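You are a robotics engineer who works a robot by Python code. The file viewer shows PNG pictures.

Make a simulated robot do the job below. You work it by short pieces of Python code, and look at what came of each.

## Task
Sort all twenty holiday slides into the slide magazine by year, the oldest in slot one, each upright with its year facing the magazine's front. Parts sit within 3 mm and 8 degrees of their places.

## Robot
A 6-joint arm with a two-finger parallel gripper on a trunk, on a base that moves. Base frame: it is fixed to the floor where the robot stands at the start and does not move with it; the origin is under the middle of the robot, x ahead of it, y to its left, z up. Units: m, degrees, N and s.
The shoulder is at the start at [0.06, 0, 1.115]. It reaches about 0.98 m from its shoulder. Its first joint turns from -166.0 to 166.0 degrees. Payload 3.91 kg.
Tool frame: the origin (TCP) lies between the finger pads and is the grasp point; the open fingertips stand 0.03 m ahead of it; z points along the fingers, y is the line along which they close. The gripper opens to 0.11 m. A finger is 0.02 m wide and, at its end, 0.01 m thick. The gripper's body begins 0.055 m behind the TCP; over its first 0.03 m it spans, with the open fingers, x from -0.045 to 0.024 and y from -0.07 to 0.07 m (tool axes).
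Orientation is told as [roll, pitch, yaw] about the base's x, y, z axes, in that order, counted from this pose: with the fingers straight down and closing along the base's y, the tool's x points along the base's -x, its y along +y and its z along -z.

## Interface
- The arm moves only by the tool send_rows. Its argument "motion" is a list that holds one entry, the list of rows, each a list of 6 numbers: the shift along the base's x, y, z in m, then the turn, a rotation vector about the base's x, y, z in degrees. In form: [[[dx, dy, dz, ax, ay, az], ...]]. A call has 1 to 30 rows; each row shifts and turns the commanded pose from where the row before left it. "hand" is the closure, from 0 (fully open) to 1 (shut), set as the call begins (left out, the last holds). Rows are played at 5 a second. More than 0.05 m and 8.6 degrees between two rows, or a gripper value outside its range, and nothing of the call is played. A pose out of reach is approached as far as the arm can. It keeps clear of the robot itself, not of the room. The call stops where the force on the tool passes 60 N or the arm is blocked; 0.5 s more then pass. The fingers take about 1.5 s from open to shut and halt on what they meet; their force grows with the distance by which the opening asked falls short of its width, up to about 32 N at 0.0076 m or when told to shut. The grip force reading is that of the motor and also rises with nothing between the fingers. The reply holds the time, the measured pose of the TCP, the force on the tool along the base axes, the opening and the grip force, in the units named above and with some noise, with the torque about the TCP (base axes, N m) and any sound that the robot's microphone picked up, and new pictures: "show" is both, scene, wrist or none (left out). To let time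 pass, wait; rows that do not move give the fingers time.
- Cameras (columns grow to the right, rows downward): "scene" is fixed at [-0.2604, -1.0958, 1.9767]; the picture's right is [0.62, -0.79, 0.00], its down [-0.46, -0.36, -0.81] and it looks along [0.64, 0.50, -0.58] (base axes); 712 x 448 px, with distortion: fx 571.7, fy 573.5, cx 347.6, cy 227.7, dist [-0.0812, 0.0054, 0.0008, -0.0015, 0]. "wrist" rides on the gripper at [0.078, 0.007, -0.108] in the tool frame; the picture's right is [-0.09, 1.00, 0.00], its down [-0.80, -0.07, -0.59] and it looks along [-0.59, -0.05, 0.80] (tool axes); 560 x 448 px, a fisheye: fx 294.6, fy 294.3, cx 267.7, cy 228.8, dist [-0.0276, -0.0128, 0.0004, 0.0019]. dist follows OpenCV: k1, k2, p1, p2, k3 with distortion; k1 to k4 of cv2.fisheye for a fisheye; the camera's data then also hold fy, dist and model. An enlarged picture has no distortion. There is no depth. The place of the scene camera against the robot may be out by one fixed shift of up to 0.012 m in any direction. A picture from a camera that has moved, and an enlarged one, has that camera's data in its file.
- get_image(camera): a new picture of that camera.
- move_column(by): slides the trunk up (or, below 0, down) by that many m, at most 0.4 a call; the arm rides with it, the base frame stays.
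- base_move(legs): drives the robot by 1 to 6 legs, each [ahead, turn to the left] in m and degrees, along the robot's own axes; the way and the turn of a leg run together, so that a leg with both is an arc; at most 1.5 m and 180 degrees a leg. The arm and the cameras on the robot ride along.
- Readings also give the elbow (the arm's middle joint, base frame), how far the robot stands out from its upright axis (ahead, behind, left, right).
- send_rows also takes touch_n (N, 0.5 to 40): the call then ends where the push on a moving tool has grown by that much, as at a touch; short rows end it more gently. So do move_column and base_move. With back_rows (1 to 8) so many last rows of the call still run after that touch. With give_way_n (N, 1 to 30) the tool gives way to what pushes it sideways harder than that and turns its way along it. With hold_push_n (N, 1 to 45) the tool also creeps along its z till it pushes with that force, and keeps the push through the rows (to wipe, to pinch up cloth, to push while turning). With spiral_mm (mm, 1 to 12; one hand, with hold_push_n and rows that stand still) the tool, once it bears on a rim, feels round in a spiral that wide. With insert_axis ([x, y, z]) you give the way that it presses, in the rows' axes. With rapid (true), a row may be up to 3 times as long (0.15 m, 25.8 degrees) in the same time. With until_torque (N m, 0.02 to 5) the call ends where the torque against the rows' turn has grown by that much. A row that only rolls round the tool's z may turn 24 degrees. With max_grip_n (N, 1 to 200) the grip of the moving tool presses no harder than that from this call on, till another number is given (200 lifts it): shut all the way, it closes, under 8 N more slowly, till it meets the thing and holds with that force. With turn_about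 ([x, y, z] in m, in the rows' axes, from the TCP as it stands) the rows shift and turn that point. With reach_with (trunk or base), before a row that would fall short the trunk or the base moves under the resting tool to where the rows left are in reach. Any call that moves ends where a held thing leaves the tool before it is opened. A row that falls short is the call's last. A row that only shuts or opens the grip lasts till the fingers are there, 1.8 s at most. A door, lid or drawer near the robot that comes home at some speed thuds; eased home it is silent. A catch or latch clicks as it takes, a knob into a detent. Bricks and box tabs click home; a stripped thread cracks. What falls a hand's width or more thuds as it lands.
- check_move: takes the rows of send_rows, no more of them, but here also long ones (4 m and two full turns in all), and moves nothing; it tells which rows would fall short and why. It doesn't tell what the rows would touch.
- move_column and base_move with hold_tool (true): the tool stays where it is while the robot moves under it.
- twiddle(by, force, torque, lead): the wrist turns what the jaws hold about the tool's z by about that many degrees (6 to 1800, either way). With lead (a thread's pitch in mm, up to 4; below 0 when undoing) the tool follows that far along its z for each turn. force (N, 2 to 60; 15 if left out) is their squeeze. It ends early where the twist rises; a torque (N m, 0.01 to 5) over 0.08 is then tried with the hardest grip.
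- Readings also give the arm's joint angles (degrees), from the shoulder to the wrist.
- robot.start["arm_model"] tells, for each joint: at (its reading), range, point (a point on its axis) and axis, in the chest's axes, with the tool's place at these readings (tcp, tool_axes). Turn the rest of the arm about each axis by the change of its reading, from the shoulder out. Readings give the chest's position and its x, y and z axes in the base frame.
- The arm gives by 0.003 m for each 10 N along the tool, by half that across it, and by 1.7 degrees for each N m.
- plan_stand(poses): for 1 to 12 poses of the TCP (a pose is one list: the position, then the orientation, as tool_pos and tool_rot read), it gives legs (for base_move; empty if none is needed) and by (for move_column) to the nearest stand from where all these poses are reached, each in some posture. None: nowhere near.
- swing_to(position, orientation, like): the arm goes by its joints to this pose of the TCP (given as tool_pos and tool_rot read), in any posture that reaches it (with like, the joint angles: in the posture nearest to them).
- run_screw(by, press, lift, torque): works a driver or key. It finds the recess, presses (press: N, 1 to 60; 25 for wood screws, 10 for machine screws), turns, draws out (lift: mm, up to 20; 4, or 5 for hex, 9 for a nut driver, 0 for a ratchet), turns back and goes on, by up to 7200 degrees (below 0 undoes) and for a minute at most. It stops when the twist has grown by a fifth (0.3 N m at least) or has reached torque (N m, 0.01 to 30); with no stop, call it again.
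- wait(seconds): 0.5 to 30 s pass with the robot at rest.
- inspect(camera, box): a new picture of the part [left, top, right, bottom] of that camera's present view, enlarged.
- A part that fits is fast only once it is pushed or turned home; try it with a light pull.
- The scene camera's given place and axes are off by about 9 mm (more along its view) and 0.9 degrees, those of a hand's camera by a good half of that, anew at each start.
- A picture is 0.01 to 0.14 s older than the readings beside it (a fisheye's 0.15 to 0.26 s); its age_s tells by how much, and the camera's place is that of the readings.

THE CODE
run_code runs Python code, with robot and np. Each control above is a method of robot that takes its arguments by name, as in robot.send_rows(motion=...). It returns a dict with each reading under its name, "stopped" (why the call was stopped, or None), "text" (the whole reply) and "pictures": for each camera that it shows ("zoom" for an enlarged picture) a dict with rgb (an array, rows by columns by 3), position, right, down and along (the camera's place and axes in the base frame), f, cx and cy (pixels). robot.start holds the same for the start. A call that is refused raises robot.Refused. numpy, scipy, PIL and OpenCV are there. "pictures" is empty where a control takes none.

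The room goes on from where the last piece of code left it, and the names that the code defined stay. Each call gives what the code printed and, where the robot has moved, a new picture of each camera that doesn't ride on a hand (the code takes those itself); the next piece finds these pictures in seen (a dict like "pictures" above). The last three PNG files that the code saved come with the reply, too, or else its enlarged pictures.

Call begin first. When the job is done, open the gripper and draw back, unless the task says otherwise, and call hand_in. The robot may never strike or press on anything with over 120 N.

Request:
begin()

```text
The code runs in /workdir/runs/start0.
time_s: 0.0
tool_pos: [0.1647, -0.4266, 1.2079]
tool_rot: [0.0, 0.1, 0.0]
ft_force: [0.0, 0.8, 0.4]
wrist_torque: [-0.01, 0.01, 0.03]
finger_gap: 0.1098
grip_force: 0.0
joint angles: [76.1, 6.0, 0.0, 104.6, 0.0, 69.4, -76.1]
elbow: [0.0768, -0.0775, 1.5095]
trunk travel left (down, up): [-0.54, 0.07]
robot x, y, heading: [-0.0006, 0.0009, -0.2]
stands out: [0.26, 0.26, 0.263, 0.496]
chest position: [0.0012, -0.0002, 1.1151]
chest axes: [[1.0, 0.0, 0.0], [0.0, 1.0, 0.0], [0.0, 0.0, 1.0]]
at 0 s; pictures: scene
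```

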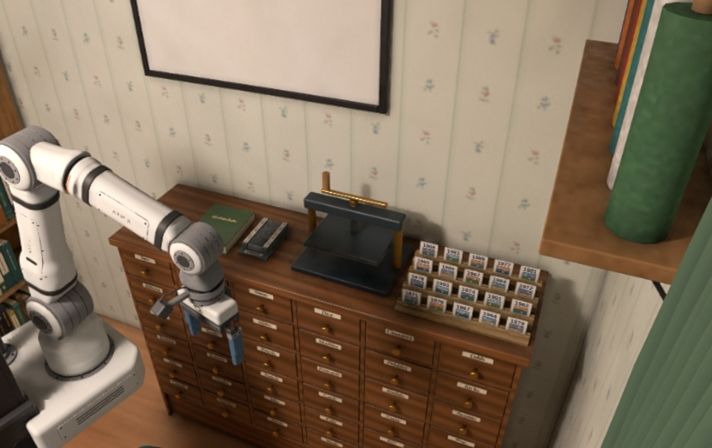

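```python
import numpy as np, cv2
from PIL import Image
print(robot.start.keys())
print(robot.start['arm_model'])
for k,v in robot.start['pictures'].items():
    print(k,{a:b for a,b in v.items() if a!='rgb'})
r=robot.inspect(camera='scene',box=[390,230,550,350]); Image.fromarray(r['pictures']['zoom']['rgb']).save('a.png'); print({a:b for a,b in r['pictures']['zoom'].items() if a!='rgb'})
r=robot.inspect(camera='scene',box=[200,190,320,280]); Image.fromarray(r['pictures']['zoom']['rgb']).save('b.png')
r=robot.get_image(camera='wrist'); Image.fromarray(r['pictures']['wrist']['rgb']).save('c.png'); print({a:b for a,b in r['pictures']['wrist'].items() if a!='rgb'})
print(r['text'])
```

```text
dict_keys(['stopped', 'text', 'time_s', 'tool_pos', 'tool_rot', 'ft_force', 'wrist_torque', 'finger_gap', 'grip_force', 'joint angles', 'elbow', 'trunk travel left (down, up)', 'robot x, y, heading', 'stands out', 'chest position', 'chest axes', 'pictures', 'arm_model'])
{'at': [76.1, 6.02, 0.0, 104.63, 0.0, 69.35, -76.1], 'range': [[-164.0, 164.0], [-84.0, 118.0], [0.0, 0.0], [2.0, 147.0], [-164.0, 164.0], [-115.0, 115.0], [-172.0, 172.0]], 'point': [[0.06, 0.0, -0.1598], [0.06, 0.0, 0.0002], [0.063, -0.0122, 0.1195], [0.0791, -0.0772, 0.394], [0.109, -0.1977, 0.3876], [0.1655, -0.4262, 0.2989], [0.1655, -0.4262, 0.2289]], 'axis': [[0.0, 0.0, -1.0], [0.9707, 0.2403, 0.0], [0.0, 0.0, 0.0], [0.9707, 0.2403, 0.0], [0.2248, -0.9084, -0.3526], [0.9707, 0.2403, -0.0001], [-0.0001, -0.0001, -1.0]], 'slides': [False, False, False, False, False, False, False], 'tcp': [0.1655, -0.4262, 0.0939], 'tool_axes': [[-1.0, 0.0, 0.0001], [0.0, 1.0, -0.0001], [-0.0001, -0.0001, -1.0]]}
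scene {'position': array([-0.2604, -1.0958,  1.9767]), 'right': array([ 0.6159, -0.7878,  0.    ]), 'down': array([-0.4599, -0.3595, -0.8119]), 'along': array([ 0.6397,  0.5001, -0.5837]), 'f': 571.7, 'cx': 347.6, 'cy': 227.7, 'fy': 573.5, 'dist': array([-0.0812,  0.0054,  0.0008, -0.0015,  0.    ]), 'model': 'radial', 'age_s': 0.035}
wrist {'position': array([ 0.0866, -0.4184,  1.3165]), 'right': array([ 8.820e-02,  9.961e-01, -2.000e-04]), 'down': array([ 0.801 , -0.0708,  0.5944]), 'along': array([ 0.5921, -0.0527, -0.8042]), 'f': 294.6, 'cx': 267.7, 'cy': 228.8, 'fy': 294.3, 'dist': array([-0.0276, -0.0128,  0.0004,  0.0019]), 'model': 'fisheye', 'age_s': 0.161}
{'position': array([-0.2604, -1.0958,  1.9767]), 'right': array([ 0.6159, -0.7878,  0.    ]), 'down': array([-0.4599, -0.3595, -0.8119]), 'along': array([ 0.6397,  0.5001, -0.5837]), 'f': 2114.8, 'cx': -102.9, 'cy': -8.4, 'age_s': 0.035}
{'position': array([ 0.0866, -0.4184,  1.3165]), 'right': array([ 8.820e-02,  9.961e-01, -2.000e-04]), 'down': array([ 0.801 , -0.0708,  0.5944]), 'along': array([ 0.5921, -0.0527, -0.8042]), 'f': 294.6, 'cx': 267.7, 'cy': 228.8, 'fy': 294.3, 'dist': array([-0.0276, -0.0128,  0.0004,  0.0019]), 'model': 'fisheye', 'age_s': 0.161}
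taken
at 0 s; pictures: a.png, b.png, c.png
```

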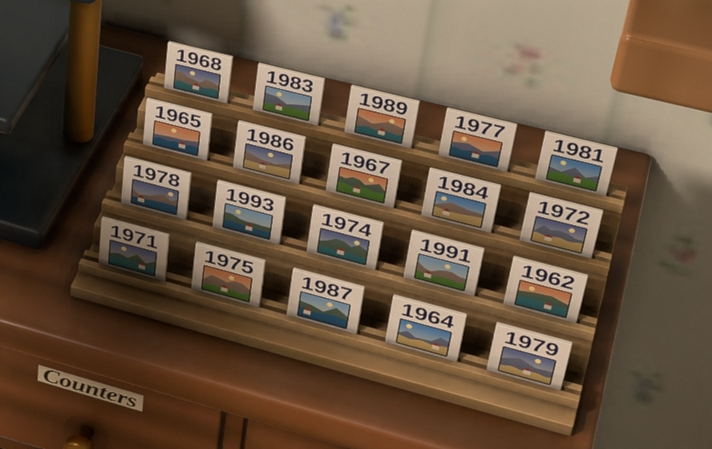

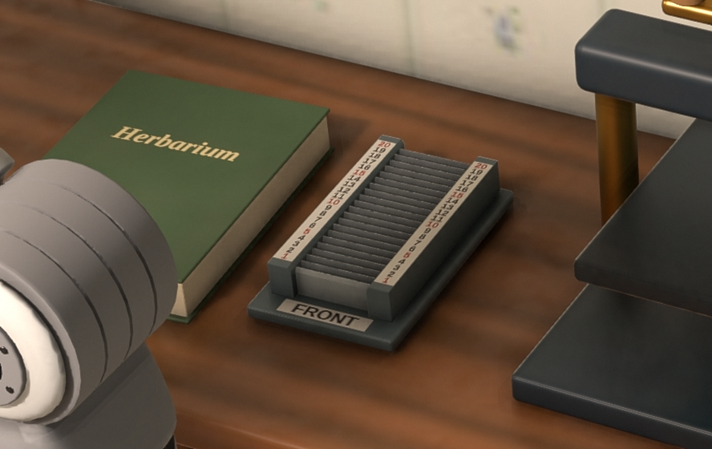

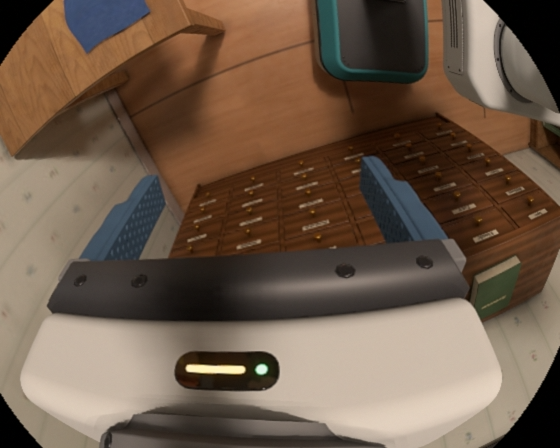

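```python
from scipy.spatial.transform import Rotation as Rot
def ray(p,u,v):
    uv=np.array([[[u,v]]],float)
    fx=p['f']; fy=p.get('fy',fx)
    K=np.array([[fx,0,p['cx']],[0,fy,p['cy']],[0,0,1]])
    if p.get('model')=='fisheye': n=cv2.fisheye.undistortPoints(uv,K,np.array(p['dist']))[0,0]
    elif p.get('model')=='radial': n=cv2.undistortPoints(uv,K,np.array(p['dist']))[0,0]
    else: n=[(u-p['cx'])/fx,(v-p['cy'])/fy]
    d=n[0]*np.array(p['right'])+n[1]*np.array(p['down'])+np.array(p['along'])
    return np.array(p['position']),d/np.linalg.norm(d)
def atz(p,u,v,z):
    o,d=ray(p,u,v); return o+d*(z-o[2])/d[2]
def proj(p,X):
    X=np.atleast_2d(X)-np.array(p['position'])
    c=np.stack([X@p['right'],X@p['down'],X@p['along']],1)
    fx=p['f']; fy=p.get('fy',fx)
    K=np.array([[fx,0,p['cx']],[0,fy,p['cy']],[0,0,1]])
    if p.get('model')=='fisheye':
        r=np.hypot(c[:,0],c[:,1]); th=np.arctan2(r,c[:,2]); k=p['dist']
        td=th*(1+k[0]*th**2+k[1]*th**4+k[2]*th**6+k[3]*th**8)
        return np.stack([fx*td*c[:,0]/r+p['cx'],fy*td*c[:,1]/r+p['cy']],1)
    if p.get('model')=='radial':
        return cv2.projectPoints(c,np.zeros(3),np.zeros(3),K,np.array(p['dist']))[0][:,0]
    return np.stack([fx*c[:,0]/c[:,2]+p['cx'],fy*c[:,1]/c[:,2]+p['cy']],1)
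def tri(obs):
    A=np.zeros((3,3));b=np.zeros(3)
    for p,u,v in obs:
        o,d=ray(p,u,v); M=np.eye(3)-np.outer(d,d); A+=M;b+=M@o
    X=np.linalg.solve(A,b)
    return X,[np.round(proj(p,X)[0]-[u,v],1) for p,u,v in obs]
S=robot.start['pictures']['scene']; W0=r['pictures']['wrist']
np.set_printoptions(precision=4,suppress=True,linewidth=150)
print(tri([(S,110,238),(W0,556,207)]))
for z in [0.85,0.9,0.95,1.0]:
    print(z,[atz(S,u,v,z) for u,v in [(110,238),(178,184),(528,362),(548,265),(265,240),(470,300),(350,260)]])
Image.fromarray(S['rgb']).resize((1424,896),Image.LANCZOS).save('a.png')
Image.fromarray(W0['rgb']).resize((1120,896),Image.LANCZOS).save('b.png')
```

```text
(array([0.4877, 0.5697, 0.7686]), [array([-0.7,  0.5]), array([-0.2,  0.8])])
0.85 [array([0.4405, 0.4579, 0.85  ]), array([0.801, 0.553, 0.85 ]), array([ 0.7958, -0.8597,  0.85  ]), array([ 1.2041, -0.7474,  0.85  ]), array([0.7531, 0.0407, 0.85  ]), array([ 0.9114, -0.6283,  0.85  ]), array([ 0.8429, -0.2428,  0.85  ])]
0.9 [array([0.4094, 0.3889, 0.9   ]), array([0.7539, 0.4798, 0.9   ]), array([ 0.7489, -0.8702,  0.9   ]), array([ 1.1391, -0.7629,  0.9   ]), array([ 0.7082, -0.0098,  0.9   ]), array([ 0.8594, -0.6491,  0.9   ]), array([ 0.794 , -0.2806,  0.9   ])]
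0.95 [array([0.3783, 0.32  , 0.95  ]), array([0.7068, 0.4067, 0.95  ]), array([ 0.7021, -0.8806,  0.95  ]), array([ 1.0741, -0.7783,  0.95  ]), array([ 0.6632, -0.0602,  0.95  ]), array([ 0.8074, -0.6698,  0.95  ]), array([ 0.745 , -0.3185,  0.95  ])]
1.0 [array([0.3472, 0.251 , 1.    ]), array([0.6597, 0.3335, 1.    ]), array([ 0.6552, -0.8911,  1.    ]), array([ 1.0091, -0.7938,  1.    ]), array([ 0.6182, -0.1106,  1.    ]), array([ 0.7554, -0.6905,  1.    ]), array([ 0.6961, -0.3563,  1.    ])]
at 0 s; pictures: a.png, b.png
```

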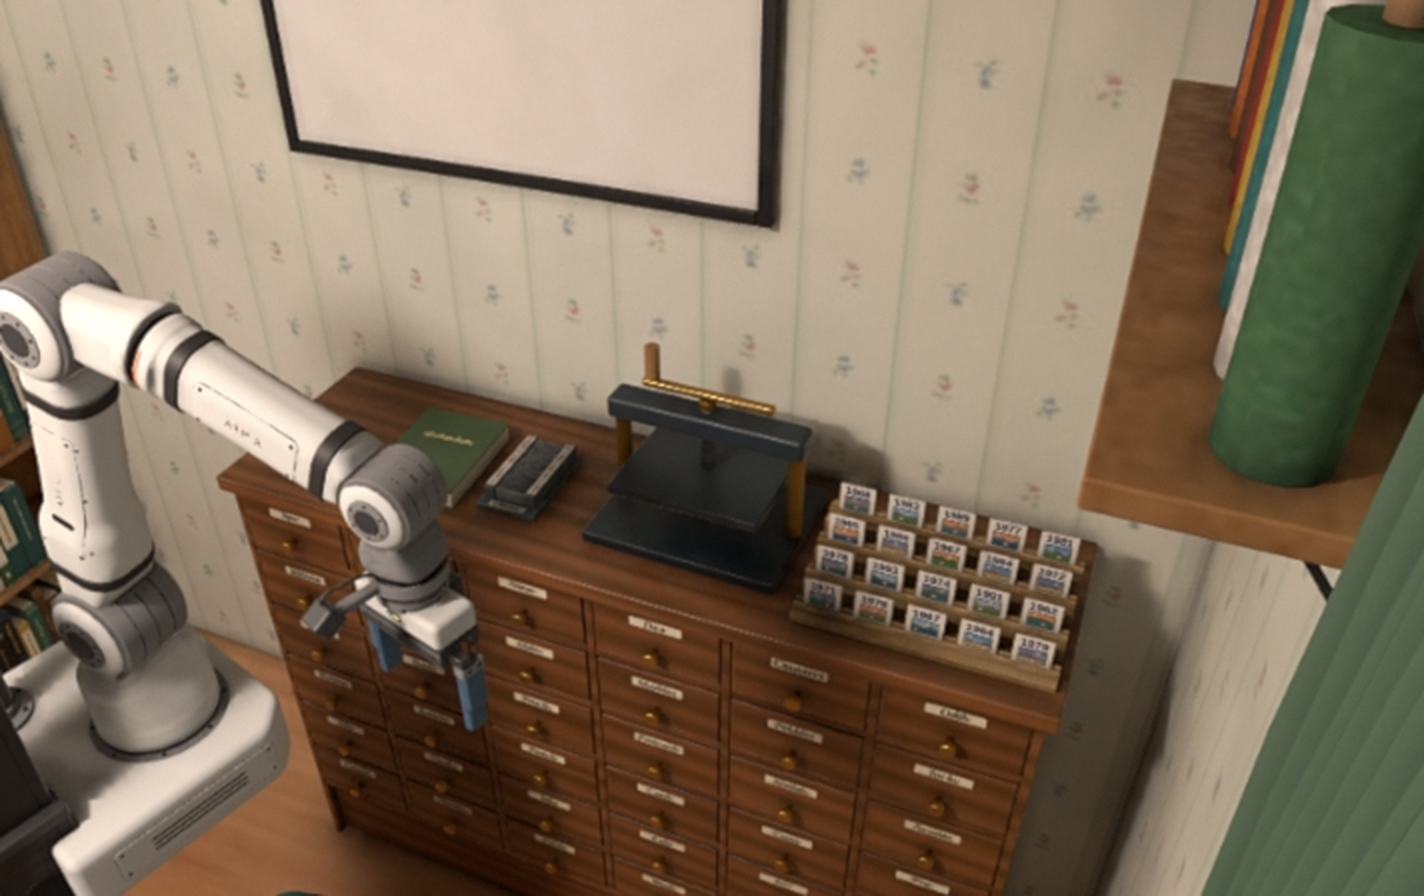

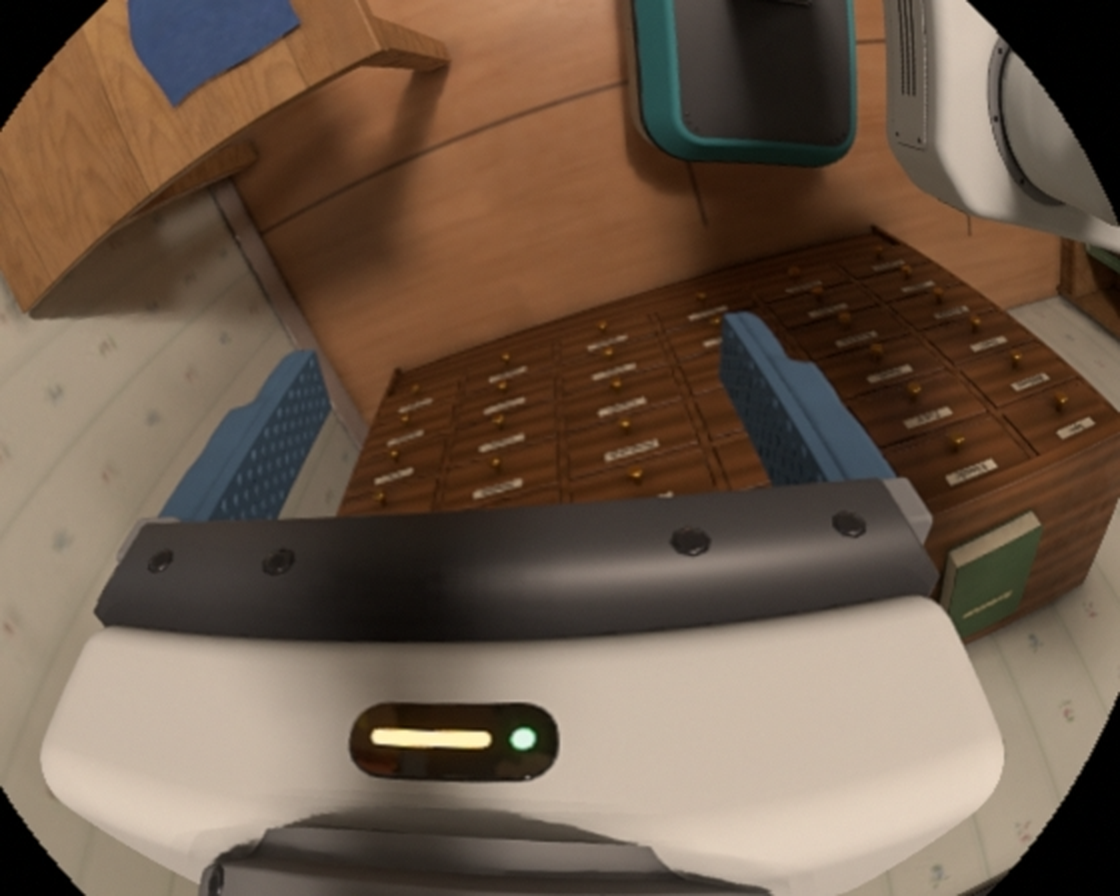

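```python
print(tri([(S,432/2,408/2),(W0,1018/2,603/2)]))
print(tri([(S,447/2,494/2),(W0,958/2,567/2)]))
print(tri([(S,357/2,368/2),(W0,1085/2,583/2)]))
print(atz(W0,875/2,230/2,0),atz(W0,397/2,370/2,0), atz(S,338/2,830/2,0))
for z in [0.8]:
    print(z,[atz(S,u,v,z) for u,v in [(110,238),(178,184),(528,362),(548,272),(265,240),(470,300),(350,260)]])
for u,v in [(630,0),(660,150),(850,150),(855,0)]: print(atz(W0,u/2,v/2,0.25))
for z in (0.5,0.6,0.7):
  print([atz(W0,u/2,v/2,z) for u,v in [(380,50),(30,310),(0,230)]])
```

```text
(array([0.7225, 0.2589, 0.9262]), [array([-5.4, -1.9]), array([-5.1,  1.4])])
(array([0.58  , 0.0492, 0.9318]), [array([-3.3, -2.6]), array([-4.4, -0.5])])
(array([0.6898, 0.4081, 0.9583]), [array([-5.1, -0.2]), array([-3.8,  2.7])])
[0.4187 0.4128 0.    ] [ 0.7456 -0.834   0.    ] [0.4164 0.3658 0.    ]
0.8 [array([0.4716, 0.5268, 0.8   ]), array([0.8481, 0.6262, 0.8   ]), array([ 0.8427, -0.8492,  0.8   ]), array([ 1.2351, -0.7457,  0.8   ]), array([0.7981, 0.0911, 0.8   ]), array([ 0.9634, -0.6076,  0.8   ]), array([ 0.8919, -0.2049,  0.8   ])]
[-0.077 -0.243  0.25 ]
[ 0.2136 -0.2077  0.25  ]
[0.1906 0.1804 0.25  ]
[-0.1354  0.2003  0.25  ]
[array([-0.0014, -0.618 ,  0.5   ]), array([ 0.2328, -1.4462,  0.5   ]), array([ 0.0423, -1.4681,  0.5   ])]
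[array([ 0.0094, -0.5935,  0.6   ]), array([ 0.2149, -1.3203,  0.6   ]), array([ 0.0477, -1.3395,  0.6   ])]
[array([ 0.0202, -0.5691,  0.7   ]), array([ 0.197 , -1.1944,  0.7   ]), array([ 0.0532, -1.211 ,  0.7   ])]
at 0 s; pictures: none, as the robot has not moved
```

```python
import time
R0=np.diag([-1.,1,-1])
def Rof(rpy): return Rot.from_euler('xyz',rpy,degrees=True).as_matrix()@R0
def rpyof(R): return Rot.from_matrix(R@R0.T).as_euler('xyz',degrees=True)
last=robot.start
def upd(r):
    global last
    if 'tool_pos' in r: last=r
    if r.get('stopped'): print('STOPPED:',r['stopped'])
    return r
def P(): return np.array(last['tool_pos'],float)
def RR(): return Rof(last['tool_rot'])
def mkrows(dp,dr,step=0.04,astep=7):
    n=max(1,int(np.ceil(np.linalg.norm(dp)/step)),int(np.ceil(np.linalg.norm(dr)/astep)))
    return [[float(x) for x in list(np.array(dp)/n)+list(np.array(dr)/n)] for _ in range(n)]
def send(rows,**k):
    r=None
    for i in range(0,len(rows),30):
        r=upd(robot.send_rows(motion=[rows[i:i+30]],**k))
        if r['stopped']: break
    return r
def goto(pos,rpy=None,step=0.04,astep=7,**k):
    dp=np.array(pos,float)-P()
    dr=np.zeros(3) if rpy is None else Rot.from_matrix(Rof(rpy)@RR().T).as_rotvec(degrees=True)
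    return send(mkrows(dp,dr,step,astep),**k)
def st(r=None):
    r=r or last
    print('t',r['time_s'],'pos',r['tool_pos'],'rot',r['tool_rot'],'F',r['ft_force'],'T',r['wrist_torque'],'gap',r['finger_gap'],'grip',r['grip_force'])
def wrist():
    return robot.get_image(camera='wrist')['pictures']['wrist']
def save(p,name,s=2,flip=False):
    im=Image.fromarray(p['rgb'] if isinstance(p,dict) else p)
    if s!=1: im=im.resize((int(im.width*s),int(im.height*s)),Image.LANCZOS)
    if flip: im=im.rotate(180)
    im.save(name)
r=goto([0.35,-0.2,1.25],[0,0,15]); st()
r=goto([0.62,-0.02,1.25],[0,0,15]); print(r['text'])
W1=wrist(); save(W1,'a.png')
```

```text
t 2.1 pos [0.35, -0.1986, 1.2511] rot [0.0, -0.2, 15.0] F [-0.3, -0.9, -0.1] T [0.0, 0.0, -0.04] gap 0.1098 grip 0.0
time_s: 4.6
tool_pos: [0.6201, -0.0212, 1.2514]
tool_rot: [-0.1, 0.1, 15.0]
ft_force: [-0.7, -0.6, -0.2]
wrist_torque: [0.01, 0.01, 0.0]
finger_gap: 0.1098
grip_force: 0.1
joint angles: [2.1, 22.7, 0.0, 75.2, -0.1, 82.1, -17.1]
elbow: [0.2509, -0.0071, 1.4692]
joints allow a turn about the tool's z of: [190.0, -150.0]
trunk travel left (down, up): [-0.54, 0.07]
robot x, y, heading: [-0.0006, 0.0009, -0.2]
stands out: [0.668, 0.26, 0.263, 0.263]
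chest position: [0.001, -0.0002, 1.1151]
chest axes: [[1.0, 0.0, 0.0001], [0.0, 1.0, 0.0], [-0.0001, 0.0, 1.0]]
at 5 s; pictures: scene, a.png
```

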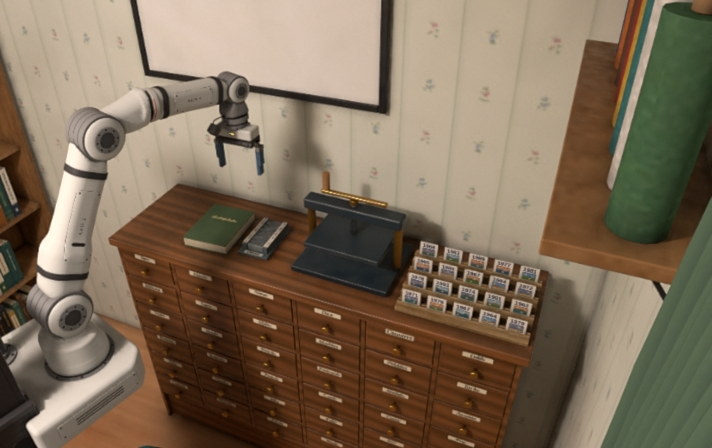

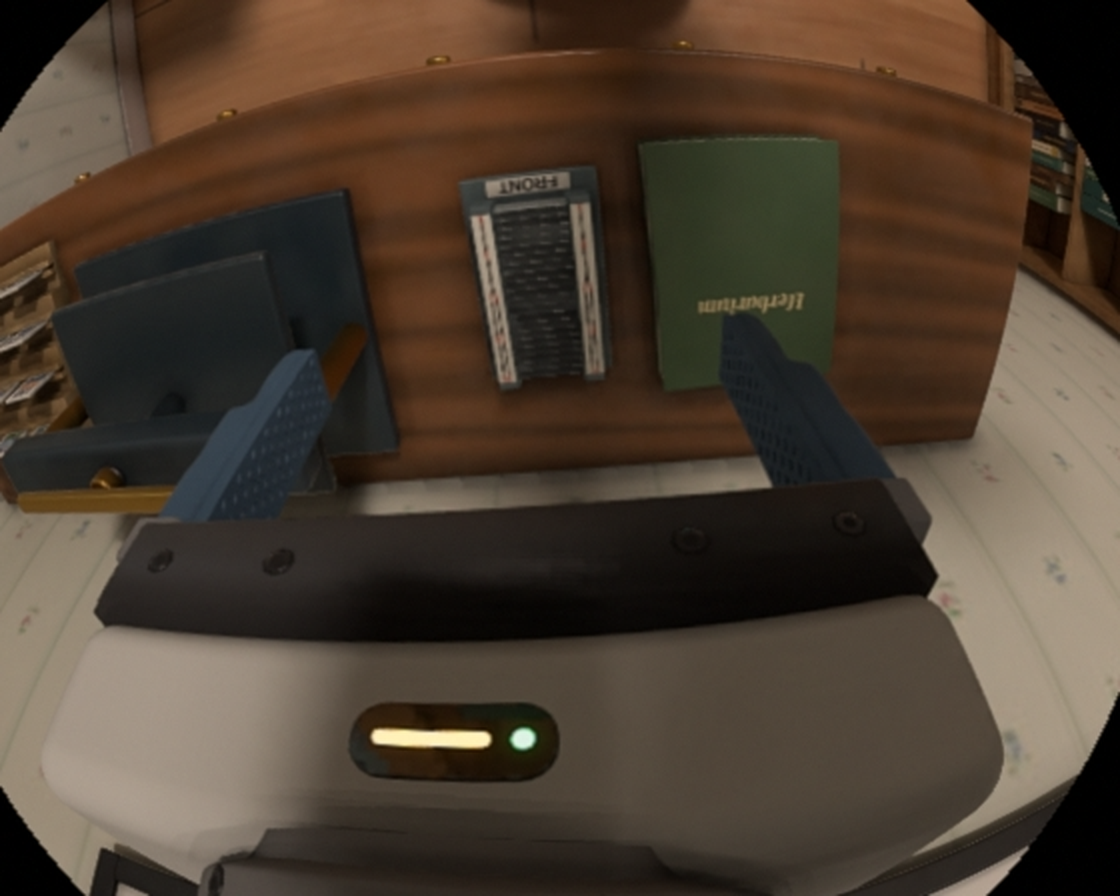

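```python
print(tri([(S,432/2,408/2),(W1,830/2,372/2)]))
print(tri([(S,110,238),(W1,1030/2,120/2)]))
print(tri([(S,585/2,535/2),(W1,347/2,191/2)]))
r=goto([0.62,-0.02,1.08],[0,0,15]); st()
W2=wrist(); save(W2,'a.png')
print(tri([(W1,597/2,167/2),(S,479/2,504/2)]))
def zoom(box,cam='wrist'):
    return robot.inspect(camera=cam,box=[int(b) for b in box])['pictures']['zoom']
```

```text
(array([0.7287, 0.2627, 0.9151]), [array([-4.3, -0.3]), array([-6.7,  3. ])])
(array([0.4011, 0.3887, 0.9185]), [array([-3.6, -3.5]), array([-7. , -1.8])])
(array([ 0.6486, -0.172 ,  0.9055]), [array([-2.4,  1.3]), array([-2.9,  4.1])])
t 6.2 pos [0.621, -0.0195, 1.0766] rot [-0.1, 0.2, 15.0] F [0.3, -0.4, 0.2] T [0.0, 0.03, 0.01] gap 0.1098 grip 0.0
(array([0.6058, 0.0148, 0.9011]), [array([-6. ,  4.8]), array([-4. ,  0.6])])
at 6 s; pictures: scene, a.png
```

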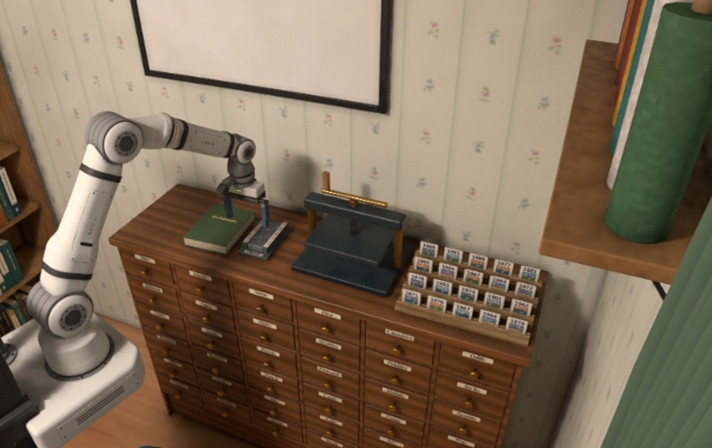

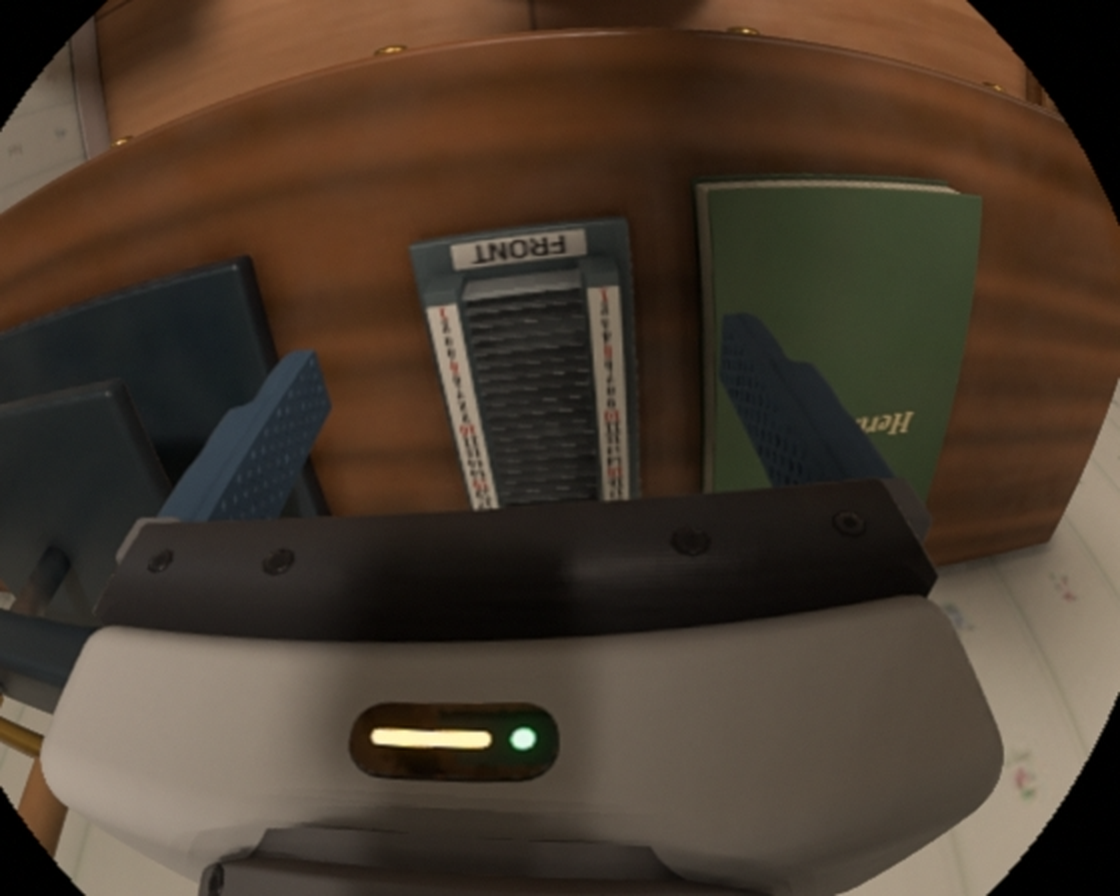

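```python
st(upd(robot.wait(seconds=0.5)))
for a,b in [((597,167),(626,219)),((460,183),(411,245)),((471,217),(427,309)),((590,204),(619,287)),((347,191),(249,257)),((838,141),(981,198))]:
    print(tri([(W1,a[0]/2,a[1]/2),(W2,b[0]/2,b[1]/2)]))
r=goto([0.71,-0.0,1.03],[0,0,15]); st(upd(robot.wait(seconds=0.5)))
W3=wrist(); save(W3,'a.png')
Z=zoom([170,20,370,250]); save(Z,'b.png',1.5); print(Z['rgb'].shape,Z['f'])
```

```text
t 6.7 pos [0.6213, -0.0195, 1.0768] rot [-0.1, 0.2, 15.0] F [-0.6, 0.1, 0.2] T [-0.01, 0.01, 0.01] gap 0.1098 grip 0.1
(array([0.5957, 0.0198, 0.912 ]), [array([-0.8,  0.4]), array([ 1.2, -0.6])])
(array([ 0.6212, -0.0764,  0.9305]), [array([-0.3, -0.2]), array([0.5, 0.4])])
(array([ 0.6394, -0.0625,  0.9591]), [array([-0.2, -0.1]), array([0.2, 0.1])])
(array([0.618 , 0.0159, 0.9523]), [array([-0.6,  0.2]), array([ 1. , -0.3])])
(array([ 0.6381, -0.164 ,  0.9188]), [array([-0.2, -0.3]), array([0.3, 0.4])])
(array([0.519 , 0.1872, 0.946 ]), [array([-0.1,  0.6]), array([ 0.2, -0.9])])
t 8.3 pos [0.7091, 0.0001, 1.0343] rot [0.1, 0.0, 15.0] F [-0.2, -0.7, 0.5] T [-0.01, 0.02, -0.03] gap 0.1098 grip 0.0
(560, 560, 3) 551.0
at 8 s; pictures: scene, a.png, b.png
```

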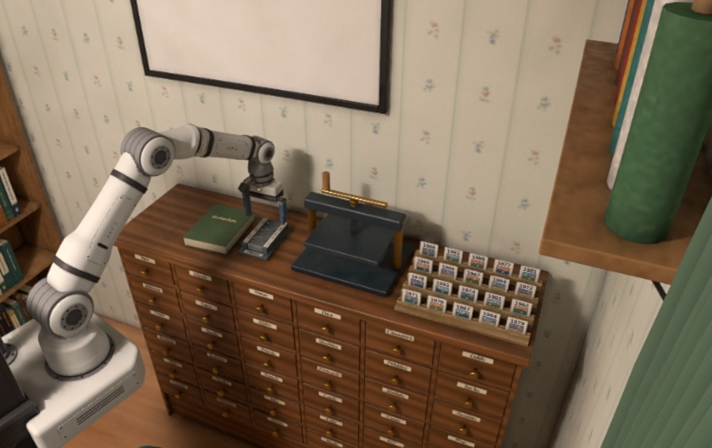

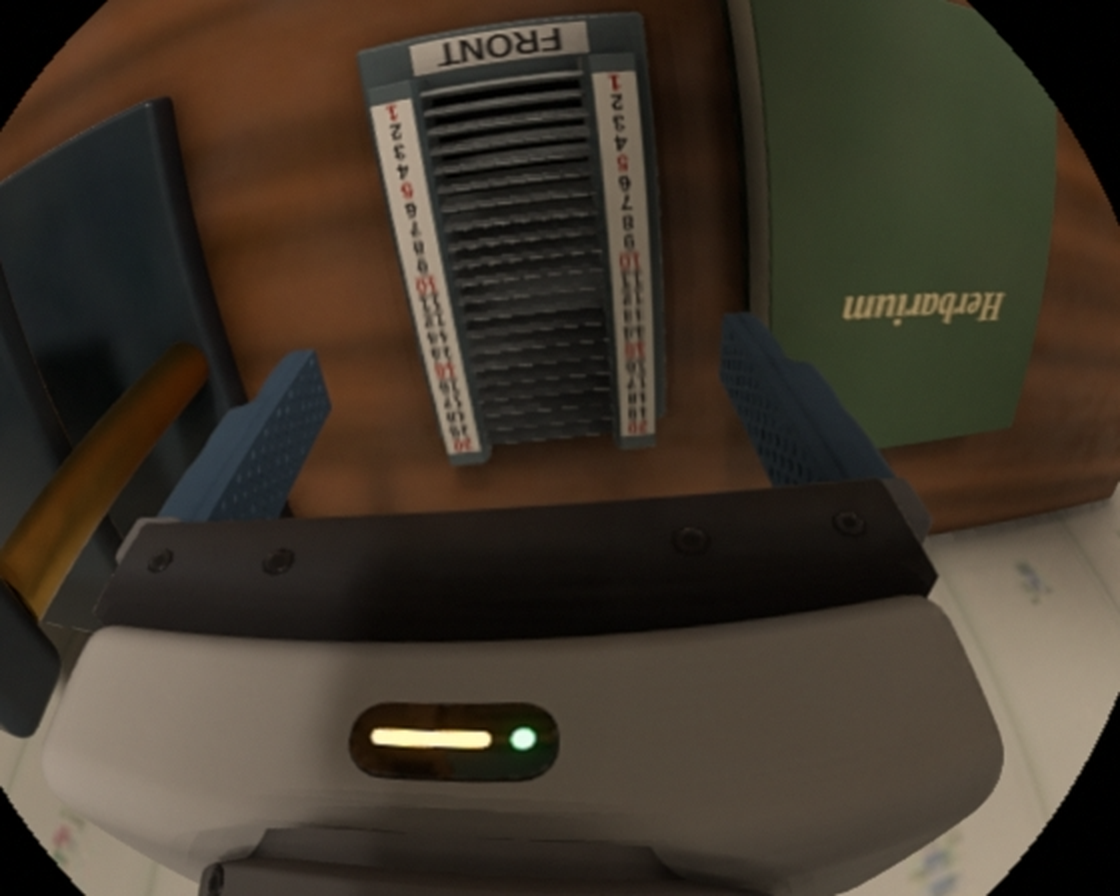

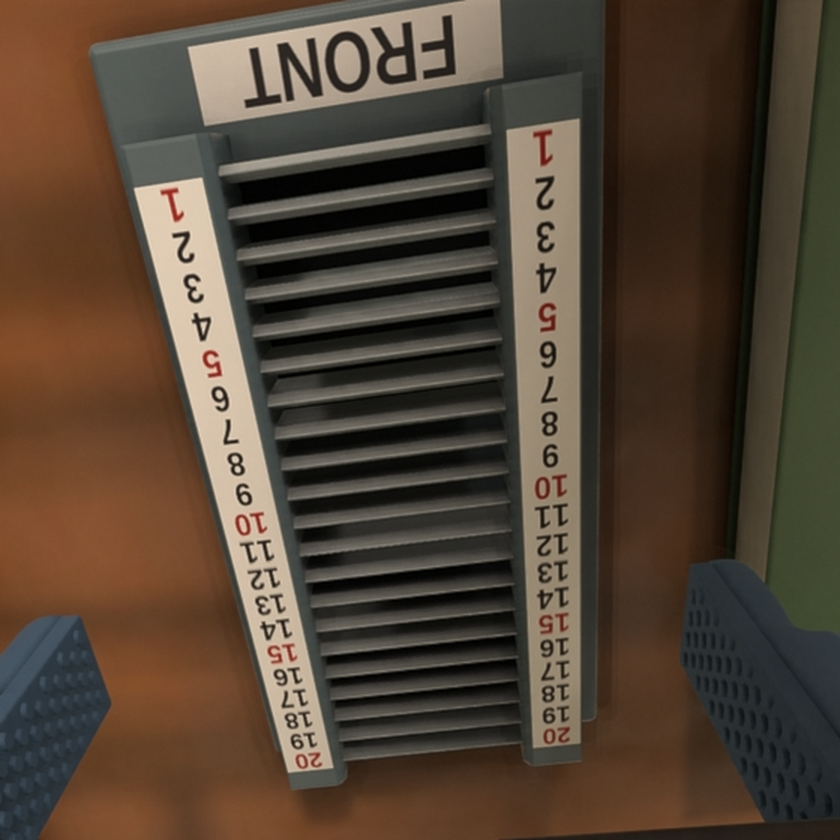

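```python
print(atz(W0,445/2,58/2,0),atz(W0,255/2,152/2,0))
r=goto([0.62,-0.02,1.28],[0,0,15])
r=goto([0.40,-0.40,1.30],[0,0,15]); upd(robot.wait(seconds=0.5))
r=goto([0.35,-0.55,1.30],[0,25,15]); st(upd(robot.wait(seconds=0.5)))
W4=wrist(); save(W4,'a.png')
r=goto([0.55,-0.5,1.33],[0,0,-15]); st(upd(robot.wait(seconds=0.5)))
W5=wrist(); save(W5,'b.png')
```

```text
[-0.0079 -0.6022  0.    ] [ 0.1151 -1.0775  0.    ]
t 15.4 pos [0.3537, -0.5504, 1.2994] rot [0.0, 24.9, 14.9] F [0.6, -0.1, 0.3] T [-0.01, 0.02, -0.02] gap 0.1098 grip 0.0
t 16.8 pos [0.4091, -0.5356, 1.3074] rot [-1.6, 17.6, 6.0] F [0.2, 0.5, -0.1] T [0.03, 0.03, -0.01] gap 0.1098 grip 0.1
at 17 s; pictures: scene, a.png, b.png
```

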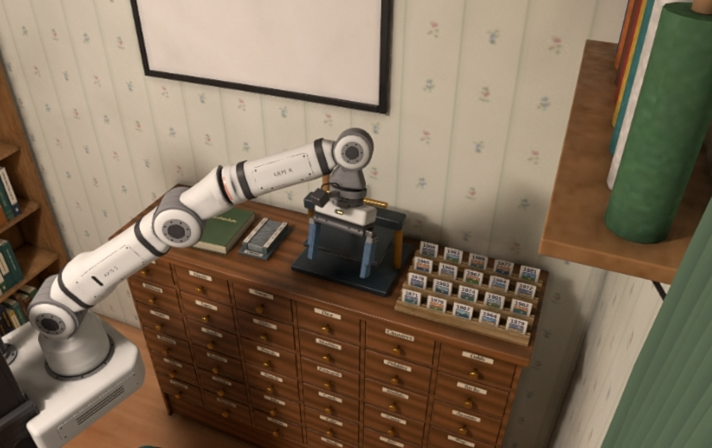

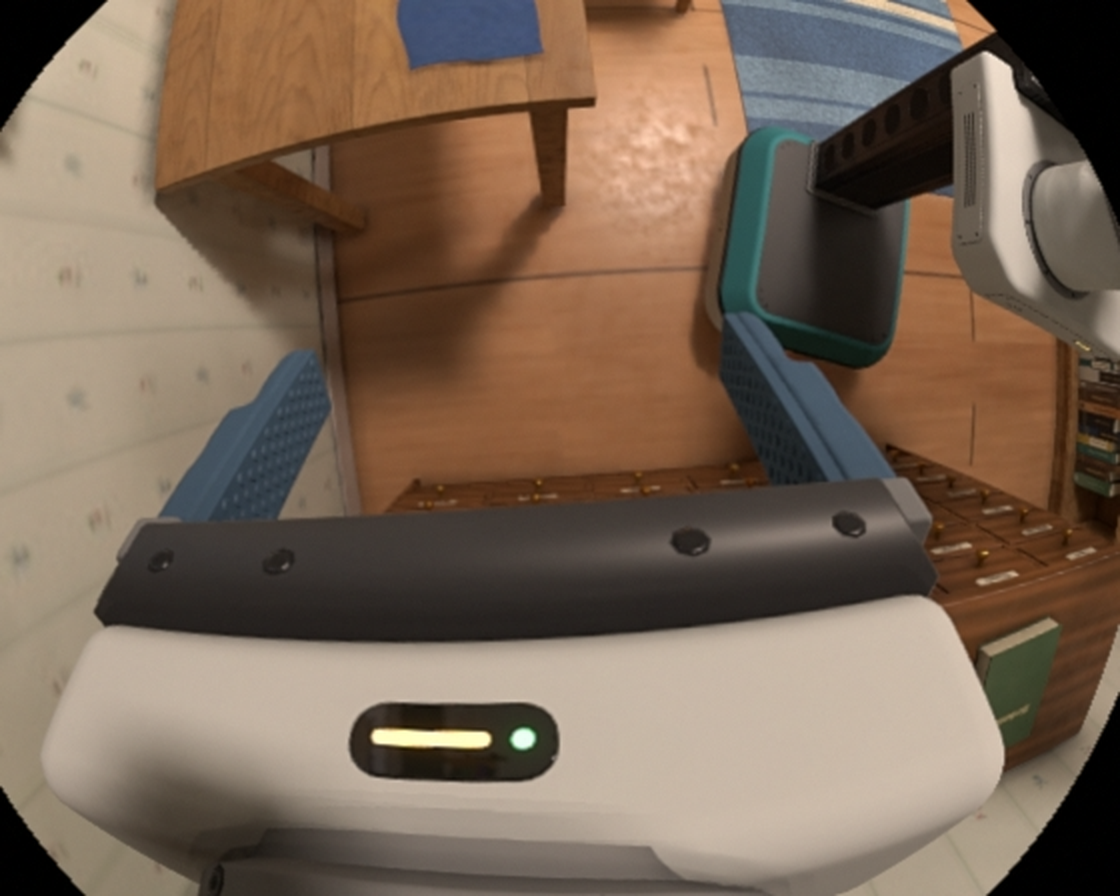

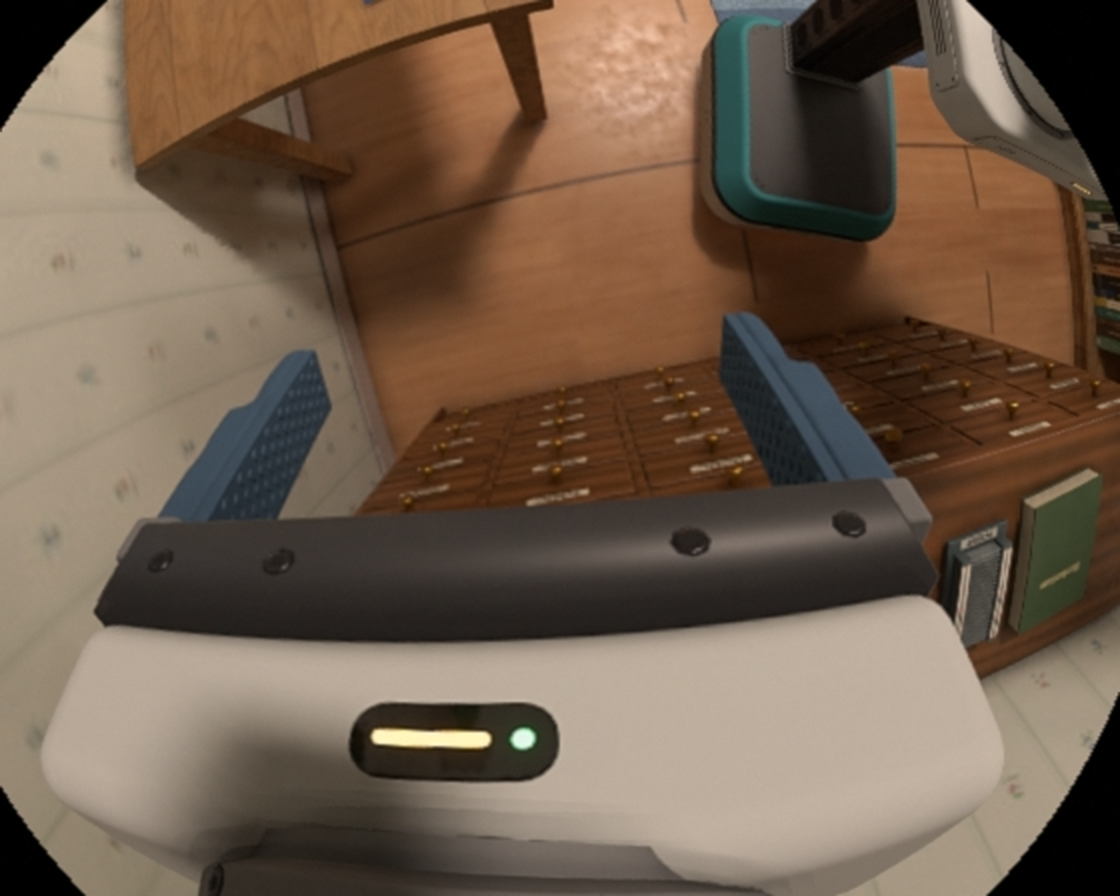

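```python
print(r['text'])
r=goto([0.35,-0.3,1.30],[0,0,0]); st()
th=np.radians(15); A=np.array([np.cos(th),np.sin(th),0]); L=np.array([-np.sin(th),np.cos(th),0])
def al(X): return np.array([X@A,X@L,X[2]])
for obs in [[(W0,380,50),(W4,594,98),(W5,552,2)],[(W0,30,310),(W4,157,190),(W5,137,167)]]:
    X,e=tri([(p,u/2,v/2) for p,u,v in obs]); print(X,al(X),e)
for u,v in [(444,408),(908,317)]: print(al(atz(W5,u/2,v/2,0)))
for u,v in [(1030,120),(640,48),(350,85),(100,175)]: print(al(atz(W1,u/2,v/2,0.91)))
for u,v in [(437,60),(227,114),(683,44)]: print('knob',al(atz(W1,u/2,v/2,0.8)))
for u,v in [(53,241),(80,270),(347,191)]: print(al(atz(W1,u/2,v/2,0.92)))
for u,v in [(395,305),(528,342),(541,272),(420,243)]: print(al(atz(S,u,v,0.92)),al(atz(S,u,v,1.0)))
```

```text
time_s: 16.3
tool_pos: [0.4076, -0.5341, 1.3087]
tool_rot: [-1.9, 17.7, 5.9]
ft_force: [-0.3, 0.4, -0.3]
wrist_torque: [-0.02, -0.02, 0.01]
finger_gap: 0.1098
grip_force: 0.1
joint angles: [51.9, 48.0, 0.0, 24.3, -17.5, 114.7, -64.5]
elbow: [0.2576, -0.2532, 1.3559]
out of reach, approached as far as the arm can: row 2 (row 2: joint 5 at its end (1 is at the shoulder); short by 0.011 m and 2.0 degrees)
joints allow a turn about the tool's z of: [230.0, -100.0]
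trunk travel left (down, up): [-0.54, 0.07]
robot x, y, heading: [-0.0007, 0.0009, -0.2]
stands out: [0.532, 0.26, 0.263, 0.605]
chest position: [0.0001, -0.0008, 1.1155]
chest axes: [[1.0, 0.0, 0.0004], [0.0, 1.0, -0.0003], [-0.0004, 0.0003, 1.0]]
t 18.9 pos [0.3489, -0.2993, 1.301] rot [-0.1, 0.6, 0.1] F [0.0, -0.2, -0.4] T [0.01, -0.04, 0.0] gap 0.1098 grip 0.0
[ 0.0245 -0.5585  0.7463] [-0.1209 -0.5459  0.7463] [array([-0.4, -0.2]), array([0.4, 0.6]), array([-0.2, -0.2])]
[ 0.1871 -1.1578  0.7383] [-0.1189 -1.1667  0.7383] [array([-2.3, -0. ]), array([1.2, 0.2]), array([0.8, 1.1])]
[ 0.4983 -0.9961  0.    ]
[0.4979 0.2917 0.    ]
[0.4855 0.303  0.91  ]
[ 0.4857 -0.0958  0.91  ]
[ 0.4898 -0.3103  0.91  ]
[ 0.4919 -0.5704  0.91  ]
knob [ 0.4752 -0.2597  0.8   ]
knob [ 0.4769 -0.4783  0.8   ]
knob [ 0.4731 -0.0365  0.8   ]
[ 0.5336 -0.6512  0.92  ]
[ 0.5744 -0.6226  0.92  ]
[ 0.5743 -0.323   0.92  ]
[ 0.5428 -0.6707  0.92  ] [ 0.4612 -0.695   1.    ]
[ 0.545  -1.0232  0.92  ] [ 0.4632 -1.0207  1.    ]
[ 0.8355 -1.0159  0.92  ] [ 0.7317 -1.0141  1.    ]
[ 0.8309 -0.6514  0.92  ] [ 0.7275 -0.6771  1.    ]
at 19 s; pictures: scene
```

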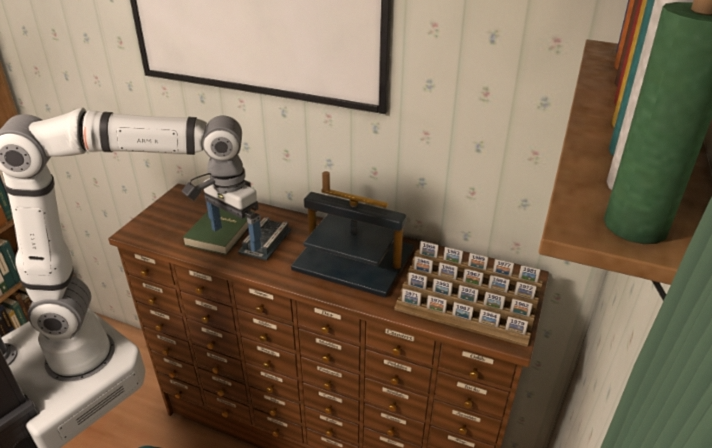

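```python
def xy(a,l,z=0): return a*A+l*L+np.array([0,0,z])
for u,v in [(548,440),(505,90)]: print(al(atz(W3,u/2,v/2,0.955)))
for (u,v) in [(594,98)]: pass
print('leg',al(atz(W4,555/2,205/2,0)),al(atz(W5,537/2,120/2,0)))
for u,v in [(705,150),(712,205),(760,228),(870,240),(895,215),(720,25)]: print(atz(W5,u/2,v/2,0.2))
poses=[list(xy(0.79,-0.19,1.0))+[0,0,105],list(xy(0.79,-0.19,1.08))+[0,0,105],list(xy(0.73,-0.98,1.05))+[0,0,105],list(xy(0.73,-0.98,1.13))+[0,0,105],list(xy(0.57,-0.7,1.0))+[0,0,105]]
pl=robot.plan_stand(poses=[[float(x) for x in p] for p in poses]); print(pl['text'])
```

```text
[ 0.7358 -0.1825  0.955 ]
[ 0.6069 -0.1849  0.955 ]
leg [-0.1554 -0.5972  0.    ] [-0.1565 -0.5969  0.    ]
[ 0.0952 -0.2517  0.2   ]
[ 0.2165 -0.2337  0.2   ]
[ 0.2534 -0.1242  0.2   ]
[0.2366 0.1531 0.2   ]
[0.163  0.2221 0.2   ]
[-0.2237 -0.2135  0.2   ]
legs: [[0.0, -56.3], [0.5408, 0.0], [0.0, 71.3]]
by: 0.0
at 19 s; pictures: scene
```

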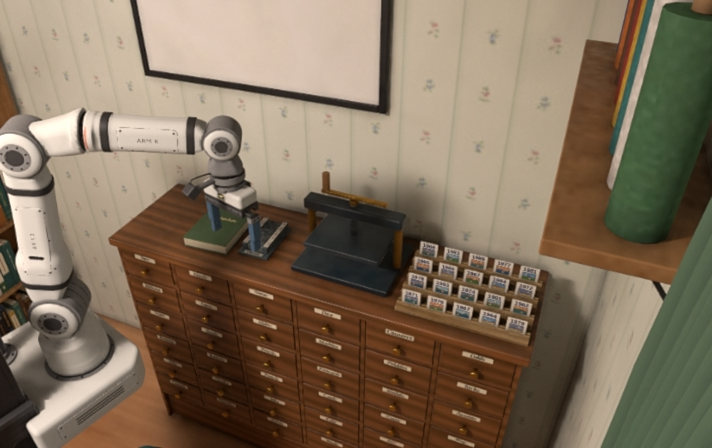

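```python
def upd(r):
    global last
    if 'tool_pos' in r: last=r
    if r.get('stopped'): print('STOPPED:',r['stopped'])
    for ln in r['text'].split('\n'):
        if any(w in ln for w in ('out of reach','sound','heard','short','thud','click')): print('!!',ln)
    return r
r=goto([0.38,0.05,1.33],[0,0,60]); st()
r=upd(robot.base_move(legs=[[0,-44.8],[0.145,0]])); print(r['text'])
print(al(np.array(list(r['robot x, y, heading'][:2])+[0])))
```

```text
t 21.3 pos [0.3786, 0.0485, 1.328] rot [0.2, -0.2, 59.9] F [0.1, 0.1, 0.6] T [0.02, 0.02, 0.02] gap 0.1098 grip 0.0
time_s: 25.4
tool_pos: [0.4215, -0.3214, 1.3305]
tool_rot: [0.1, -0.2, 14.7]
ft_force: [0.4, -0.4, 0.4]
wrist_torque: [-0.02, 0.02, -0.01]
finger_gap: 0.1098
grip_force: 0.0
joint angles: [-8.3, -12.3, 0.0, 105.1, 0.3, 87.2, -51.5]
elbow: [0.122, -0.0978, 1.5151]
trunk travel left (down, up): [-0.54, 0.07]
robot x, y, heading: [0.1174, -0.0842, -45.2]
stands out: [0.445, 0.26, 0.263, 0.263]
chest position: [0.1203, -0.0857, 1.1149]
chest axes: [[0.7065, -0.7078, 0.0004], [0.7078, 0.7065, 0.0], [-0.0002, 0.0003, 1.0]]
[ 0.0916 -0.1117  0.    ]
at 25 s; pictures: scene
```

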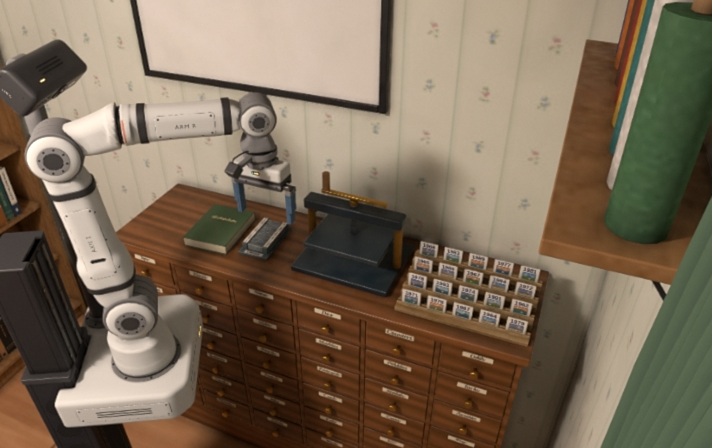

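```python
r=upd(robot.base_move(legs=[[0.26,-29.8]])); print(r['text'])
print(al(np.array(list(r['robot x, y, heading'][:2])+[0])))
```

```text
time_s: 27.9
tool_pos: [0.402, -0.6607, 1.3296]
tool_rot: [0.2, -0.3, -15.4]
ft_force: [0.5, 0.1, 0.1]
wrist_torque: [0.02, 0.01, -0.01]
finger_gap: 0.1098
grip_force: 0.1
joint angles: [-8.4, -12.4, 0.0, 105.1, 0.3, 87.2, -51.4]
elbow: [0.2544, -0.3188, 1.5148]
trunk travel left (down, up): [-0.54, 0.07]
robot x, y, heading: [0.2619, -0.306, -75.0]
stands out: [0.446, 0.26, 0.263, 0.263]
chest position: [0.2579, -0.3053, 1.1163]
chest axes: [[0.2559, -0.9667, -0.0005], [0.9667, 0.2559, -0.0001], [0.0002, -0.0005, 1.0]]
[ 0.1738 -0.3634  0.    ]
at 28 s; pictures: scene
```

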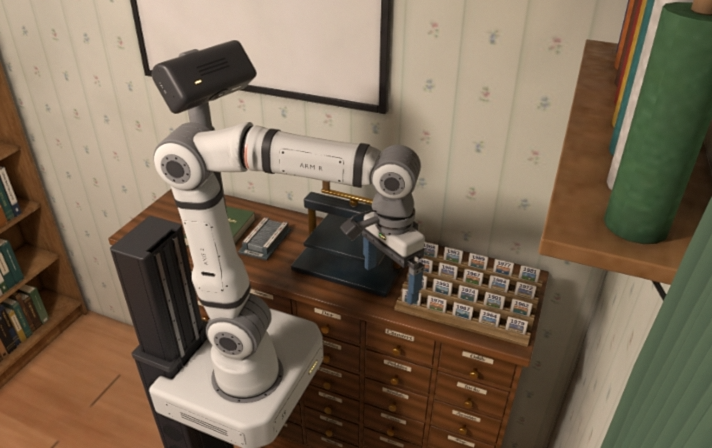

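```python
r=upd(robot.base_move(legs=[[0.12,0]])); print(r['text'])
print(al(np.array(list(r['robot x, y, heading'][:2])+[0])))
def check(wps):
    p=P();R=RR();rows=[]
    for pos,rpy in wps:
        R2=Rof(rpy); rows.append([float(x) for x in list(pos-p)+list(Rot.from_matrix(R2@R.T).as_rotvec(degrees=True))]); p=pos;R=R2
    print(robot.check_move(motion=[rows])['text'])
for yaw in (105,-75):
    check([(xy(0.45,-0.8,1.3),[0,0,15]),(xy(0.5,-0.8,1.25),[0,0,yaw]),(xy(0.73,-0.98,1.15),[0,0,yaw]),(xy(0.73,-0.98,1.04),[0,0,yaw]),(xy(0.57,-0.7,1.0),[0,0,yaw]),(xy(0.5,-0.7,1.15),[0,0,yaw]),(xy(0.5,-0.18,1.15),[0,0,yaw]),(xy(0.74,-0.18,1.1),[0,0,yaw]),(xy(0.74,-0.18,0.99),[0,0,yaw]),(xy(0.6,-0.18,0.99),[0,0,yaw])])
```

```text
time_s: 29.8
tool_pos: [0.4295, -0.7758, 1.3289]
tool_rot: [0.3, -0.2, -15.7]
ft_force: [-0.4, -0.9, -0.1]
wrist_torque: [-0.05, -0.02, -0.02]
finger_gap: 0.1098
grip_force: 0.1
joint angles: [-8.4, -12.4, 0.0, 105.1, 0.3, 87.2, -51.4]
elbow: [0.283, -0.4354, 1.5145]
trunk travel left (down, up): [-0.54, 0.07]
robot x, y, heading: [0.2844, -0.4253, -75.4]
stands out: [0.445, 0.26, 0.263, 0.263]
chest position: [0.2886, -0.4216, 1.1144]
chest axes: [[0.2517, -0.9678, 0.0002], [0.9678, 0.2517, 0.0], [0.0, 0.0002, 1.0]]
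[ 0.1646 -0.4844  0.    ]
would fall short: row 7, 8, 9, 10 (row 7: the arm would meet the robot's body; short by 0.225 m and 0.0 degrees; the last pose is in reach with the trunk moved by 0.05 m; with reach_with the robot looks for a place from which the rows are in reach)
would fall short: row 7, 8, 9, 10 (row 7: the arm would meet the robot's body; short by 0.225 m and 0.0 degrees; the last pose is in reach with the trunk moved by 0.05 m; with reach_with the robot looks for a place from which the rows are in reach)
at 30 s; pictures: scene
```

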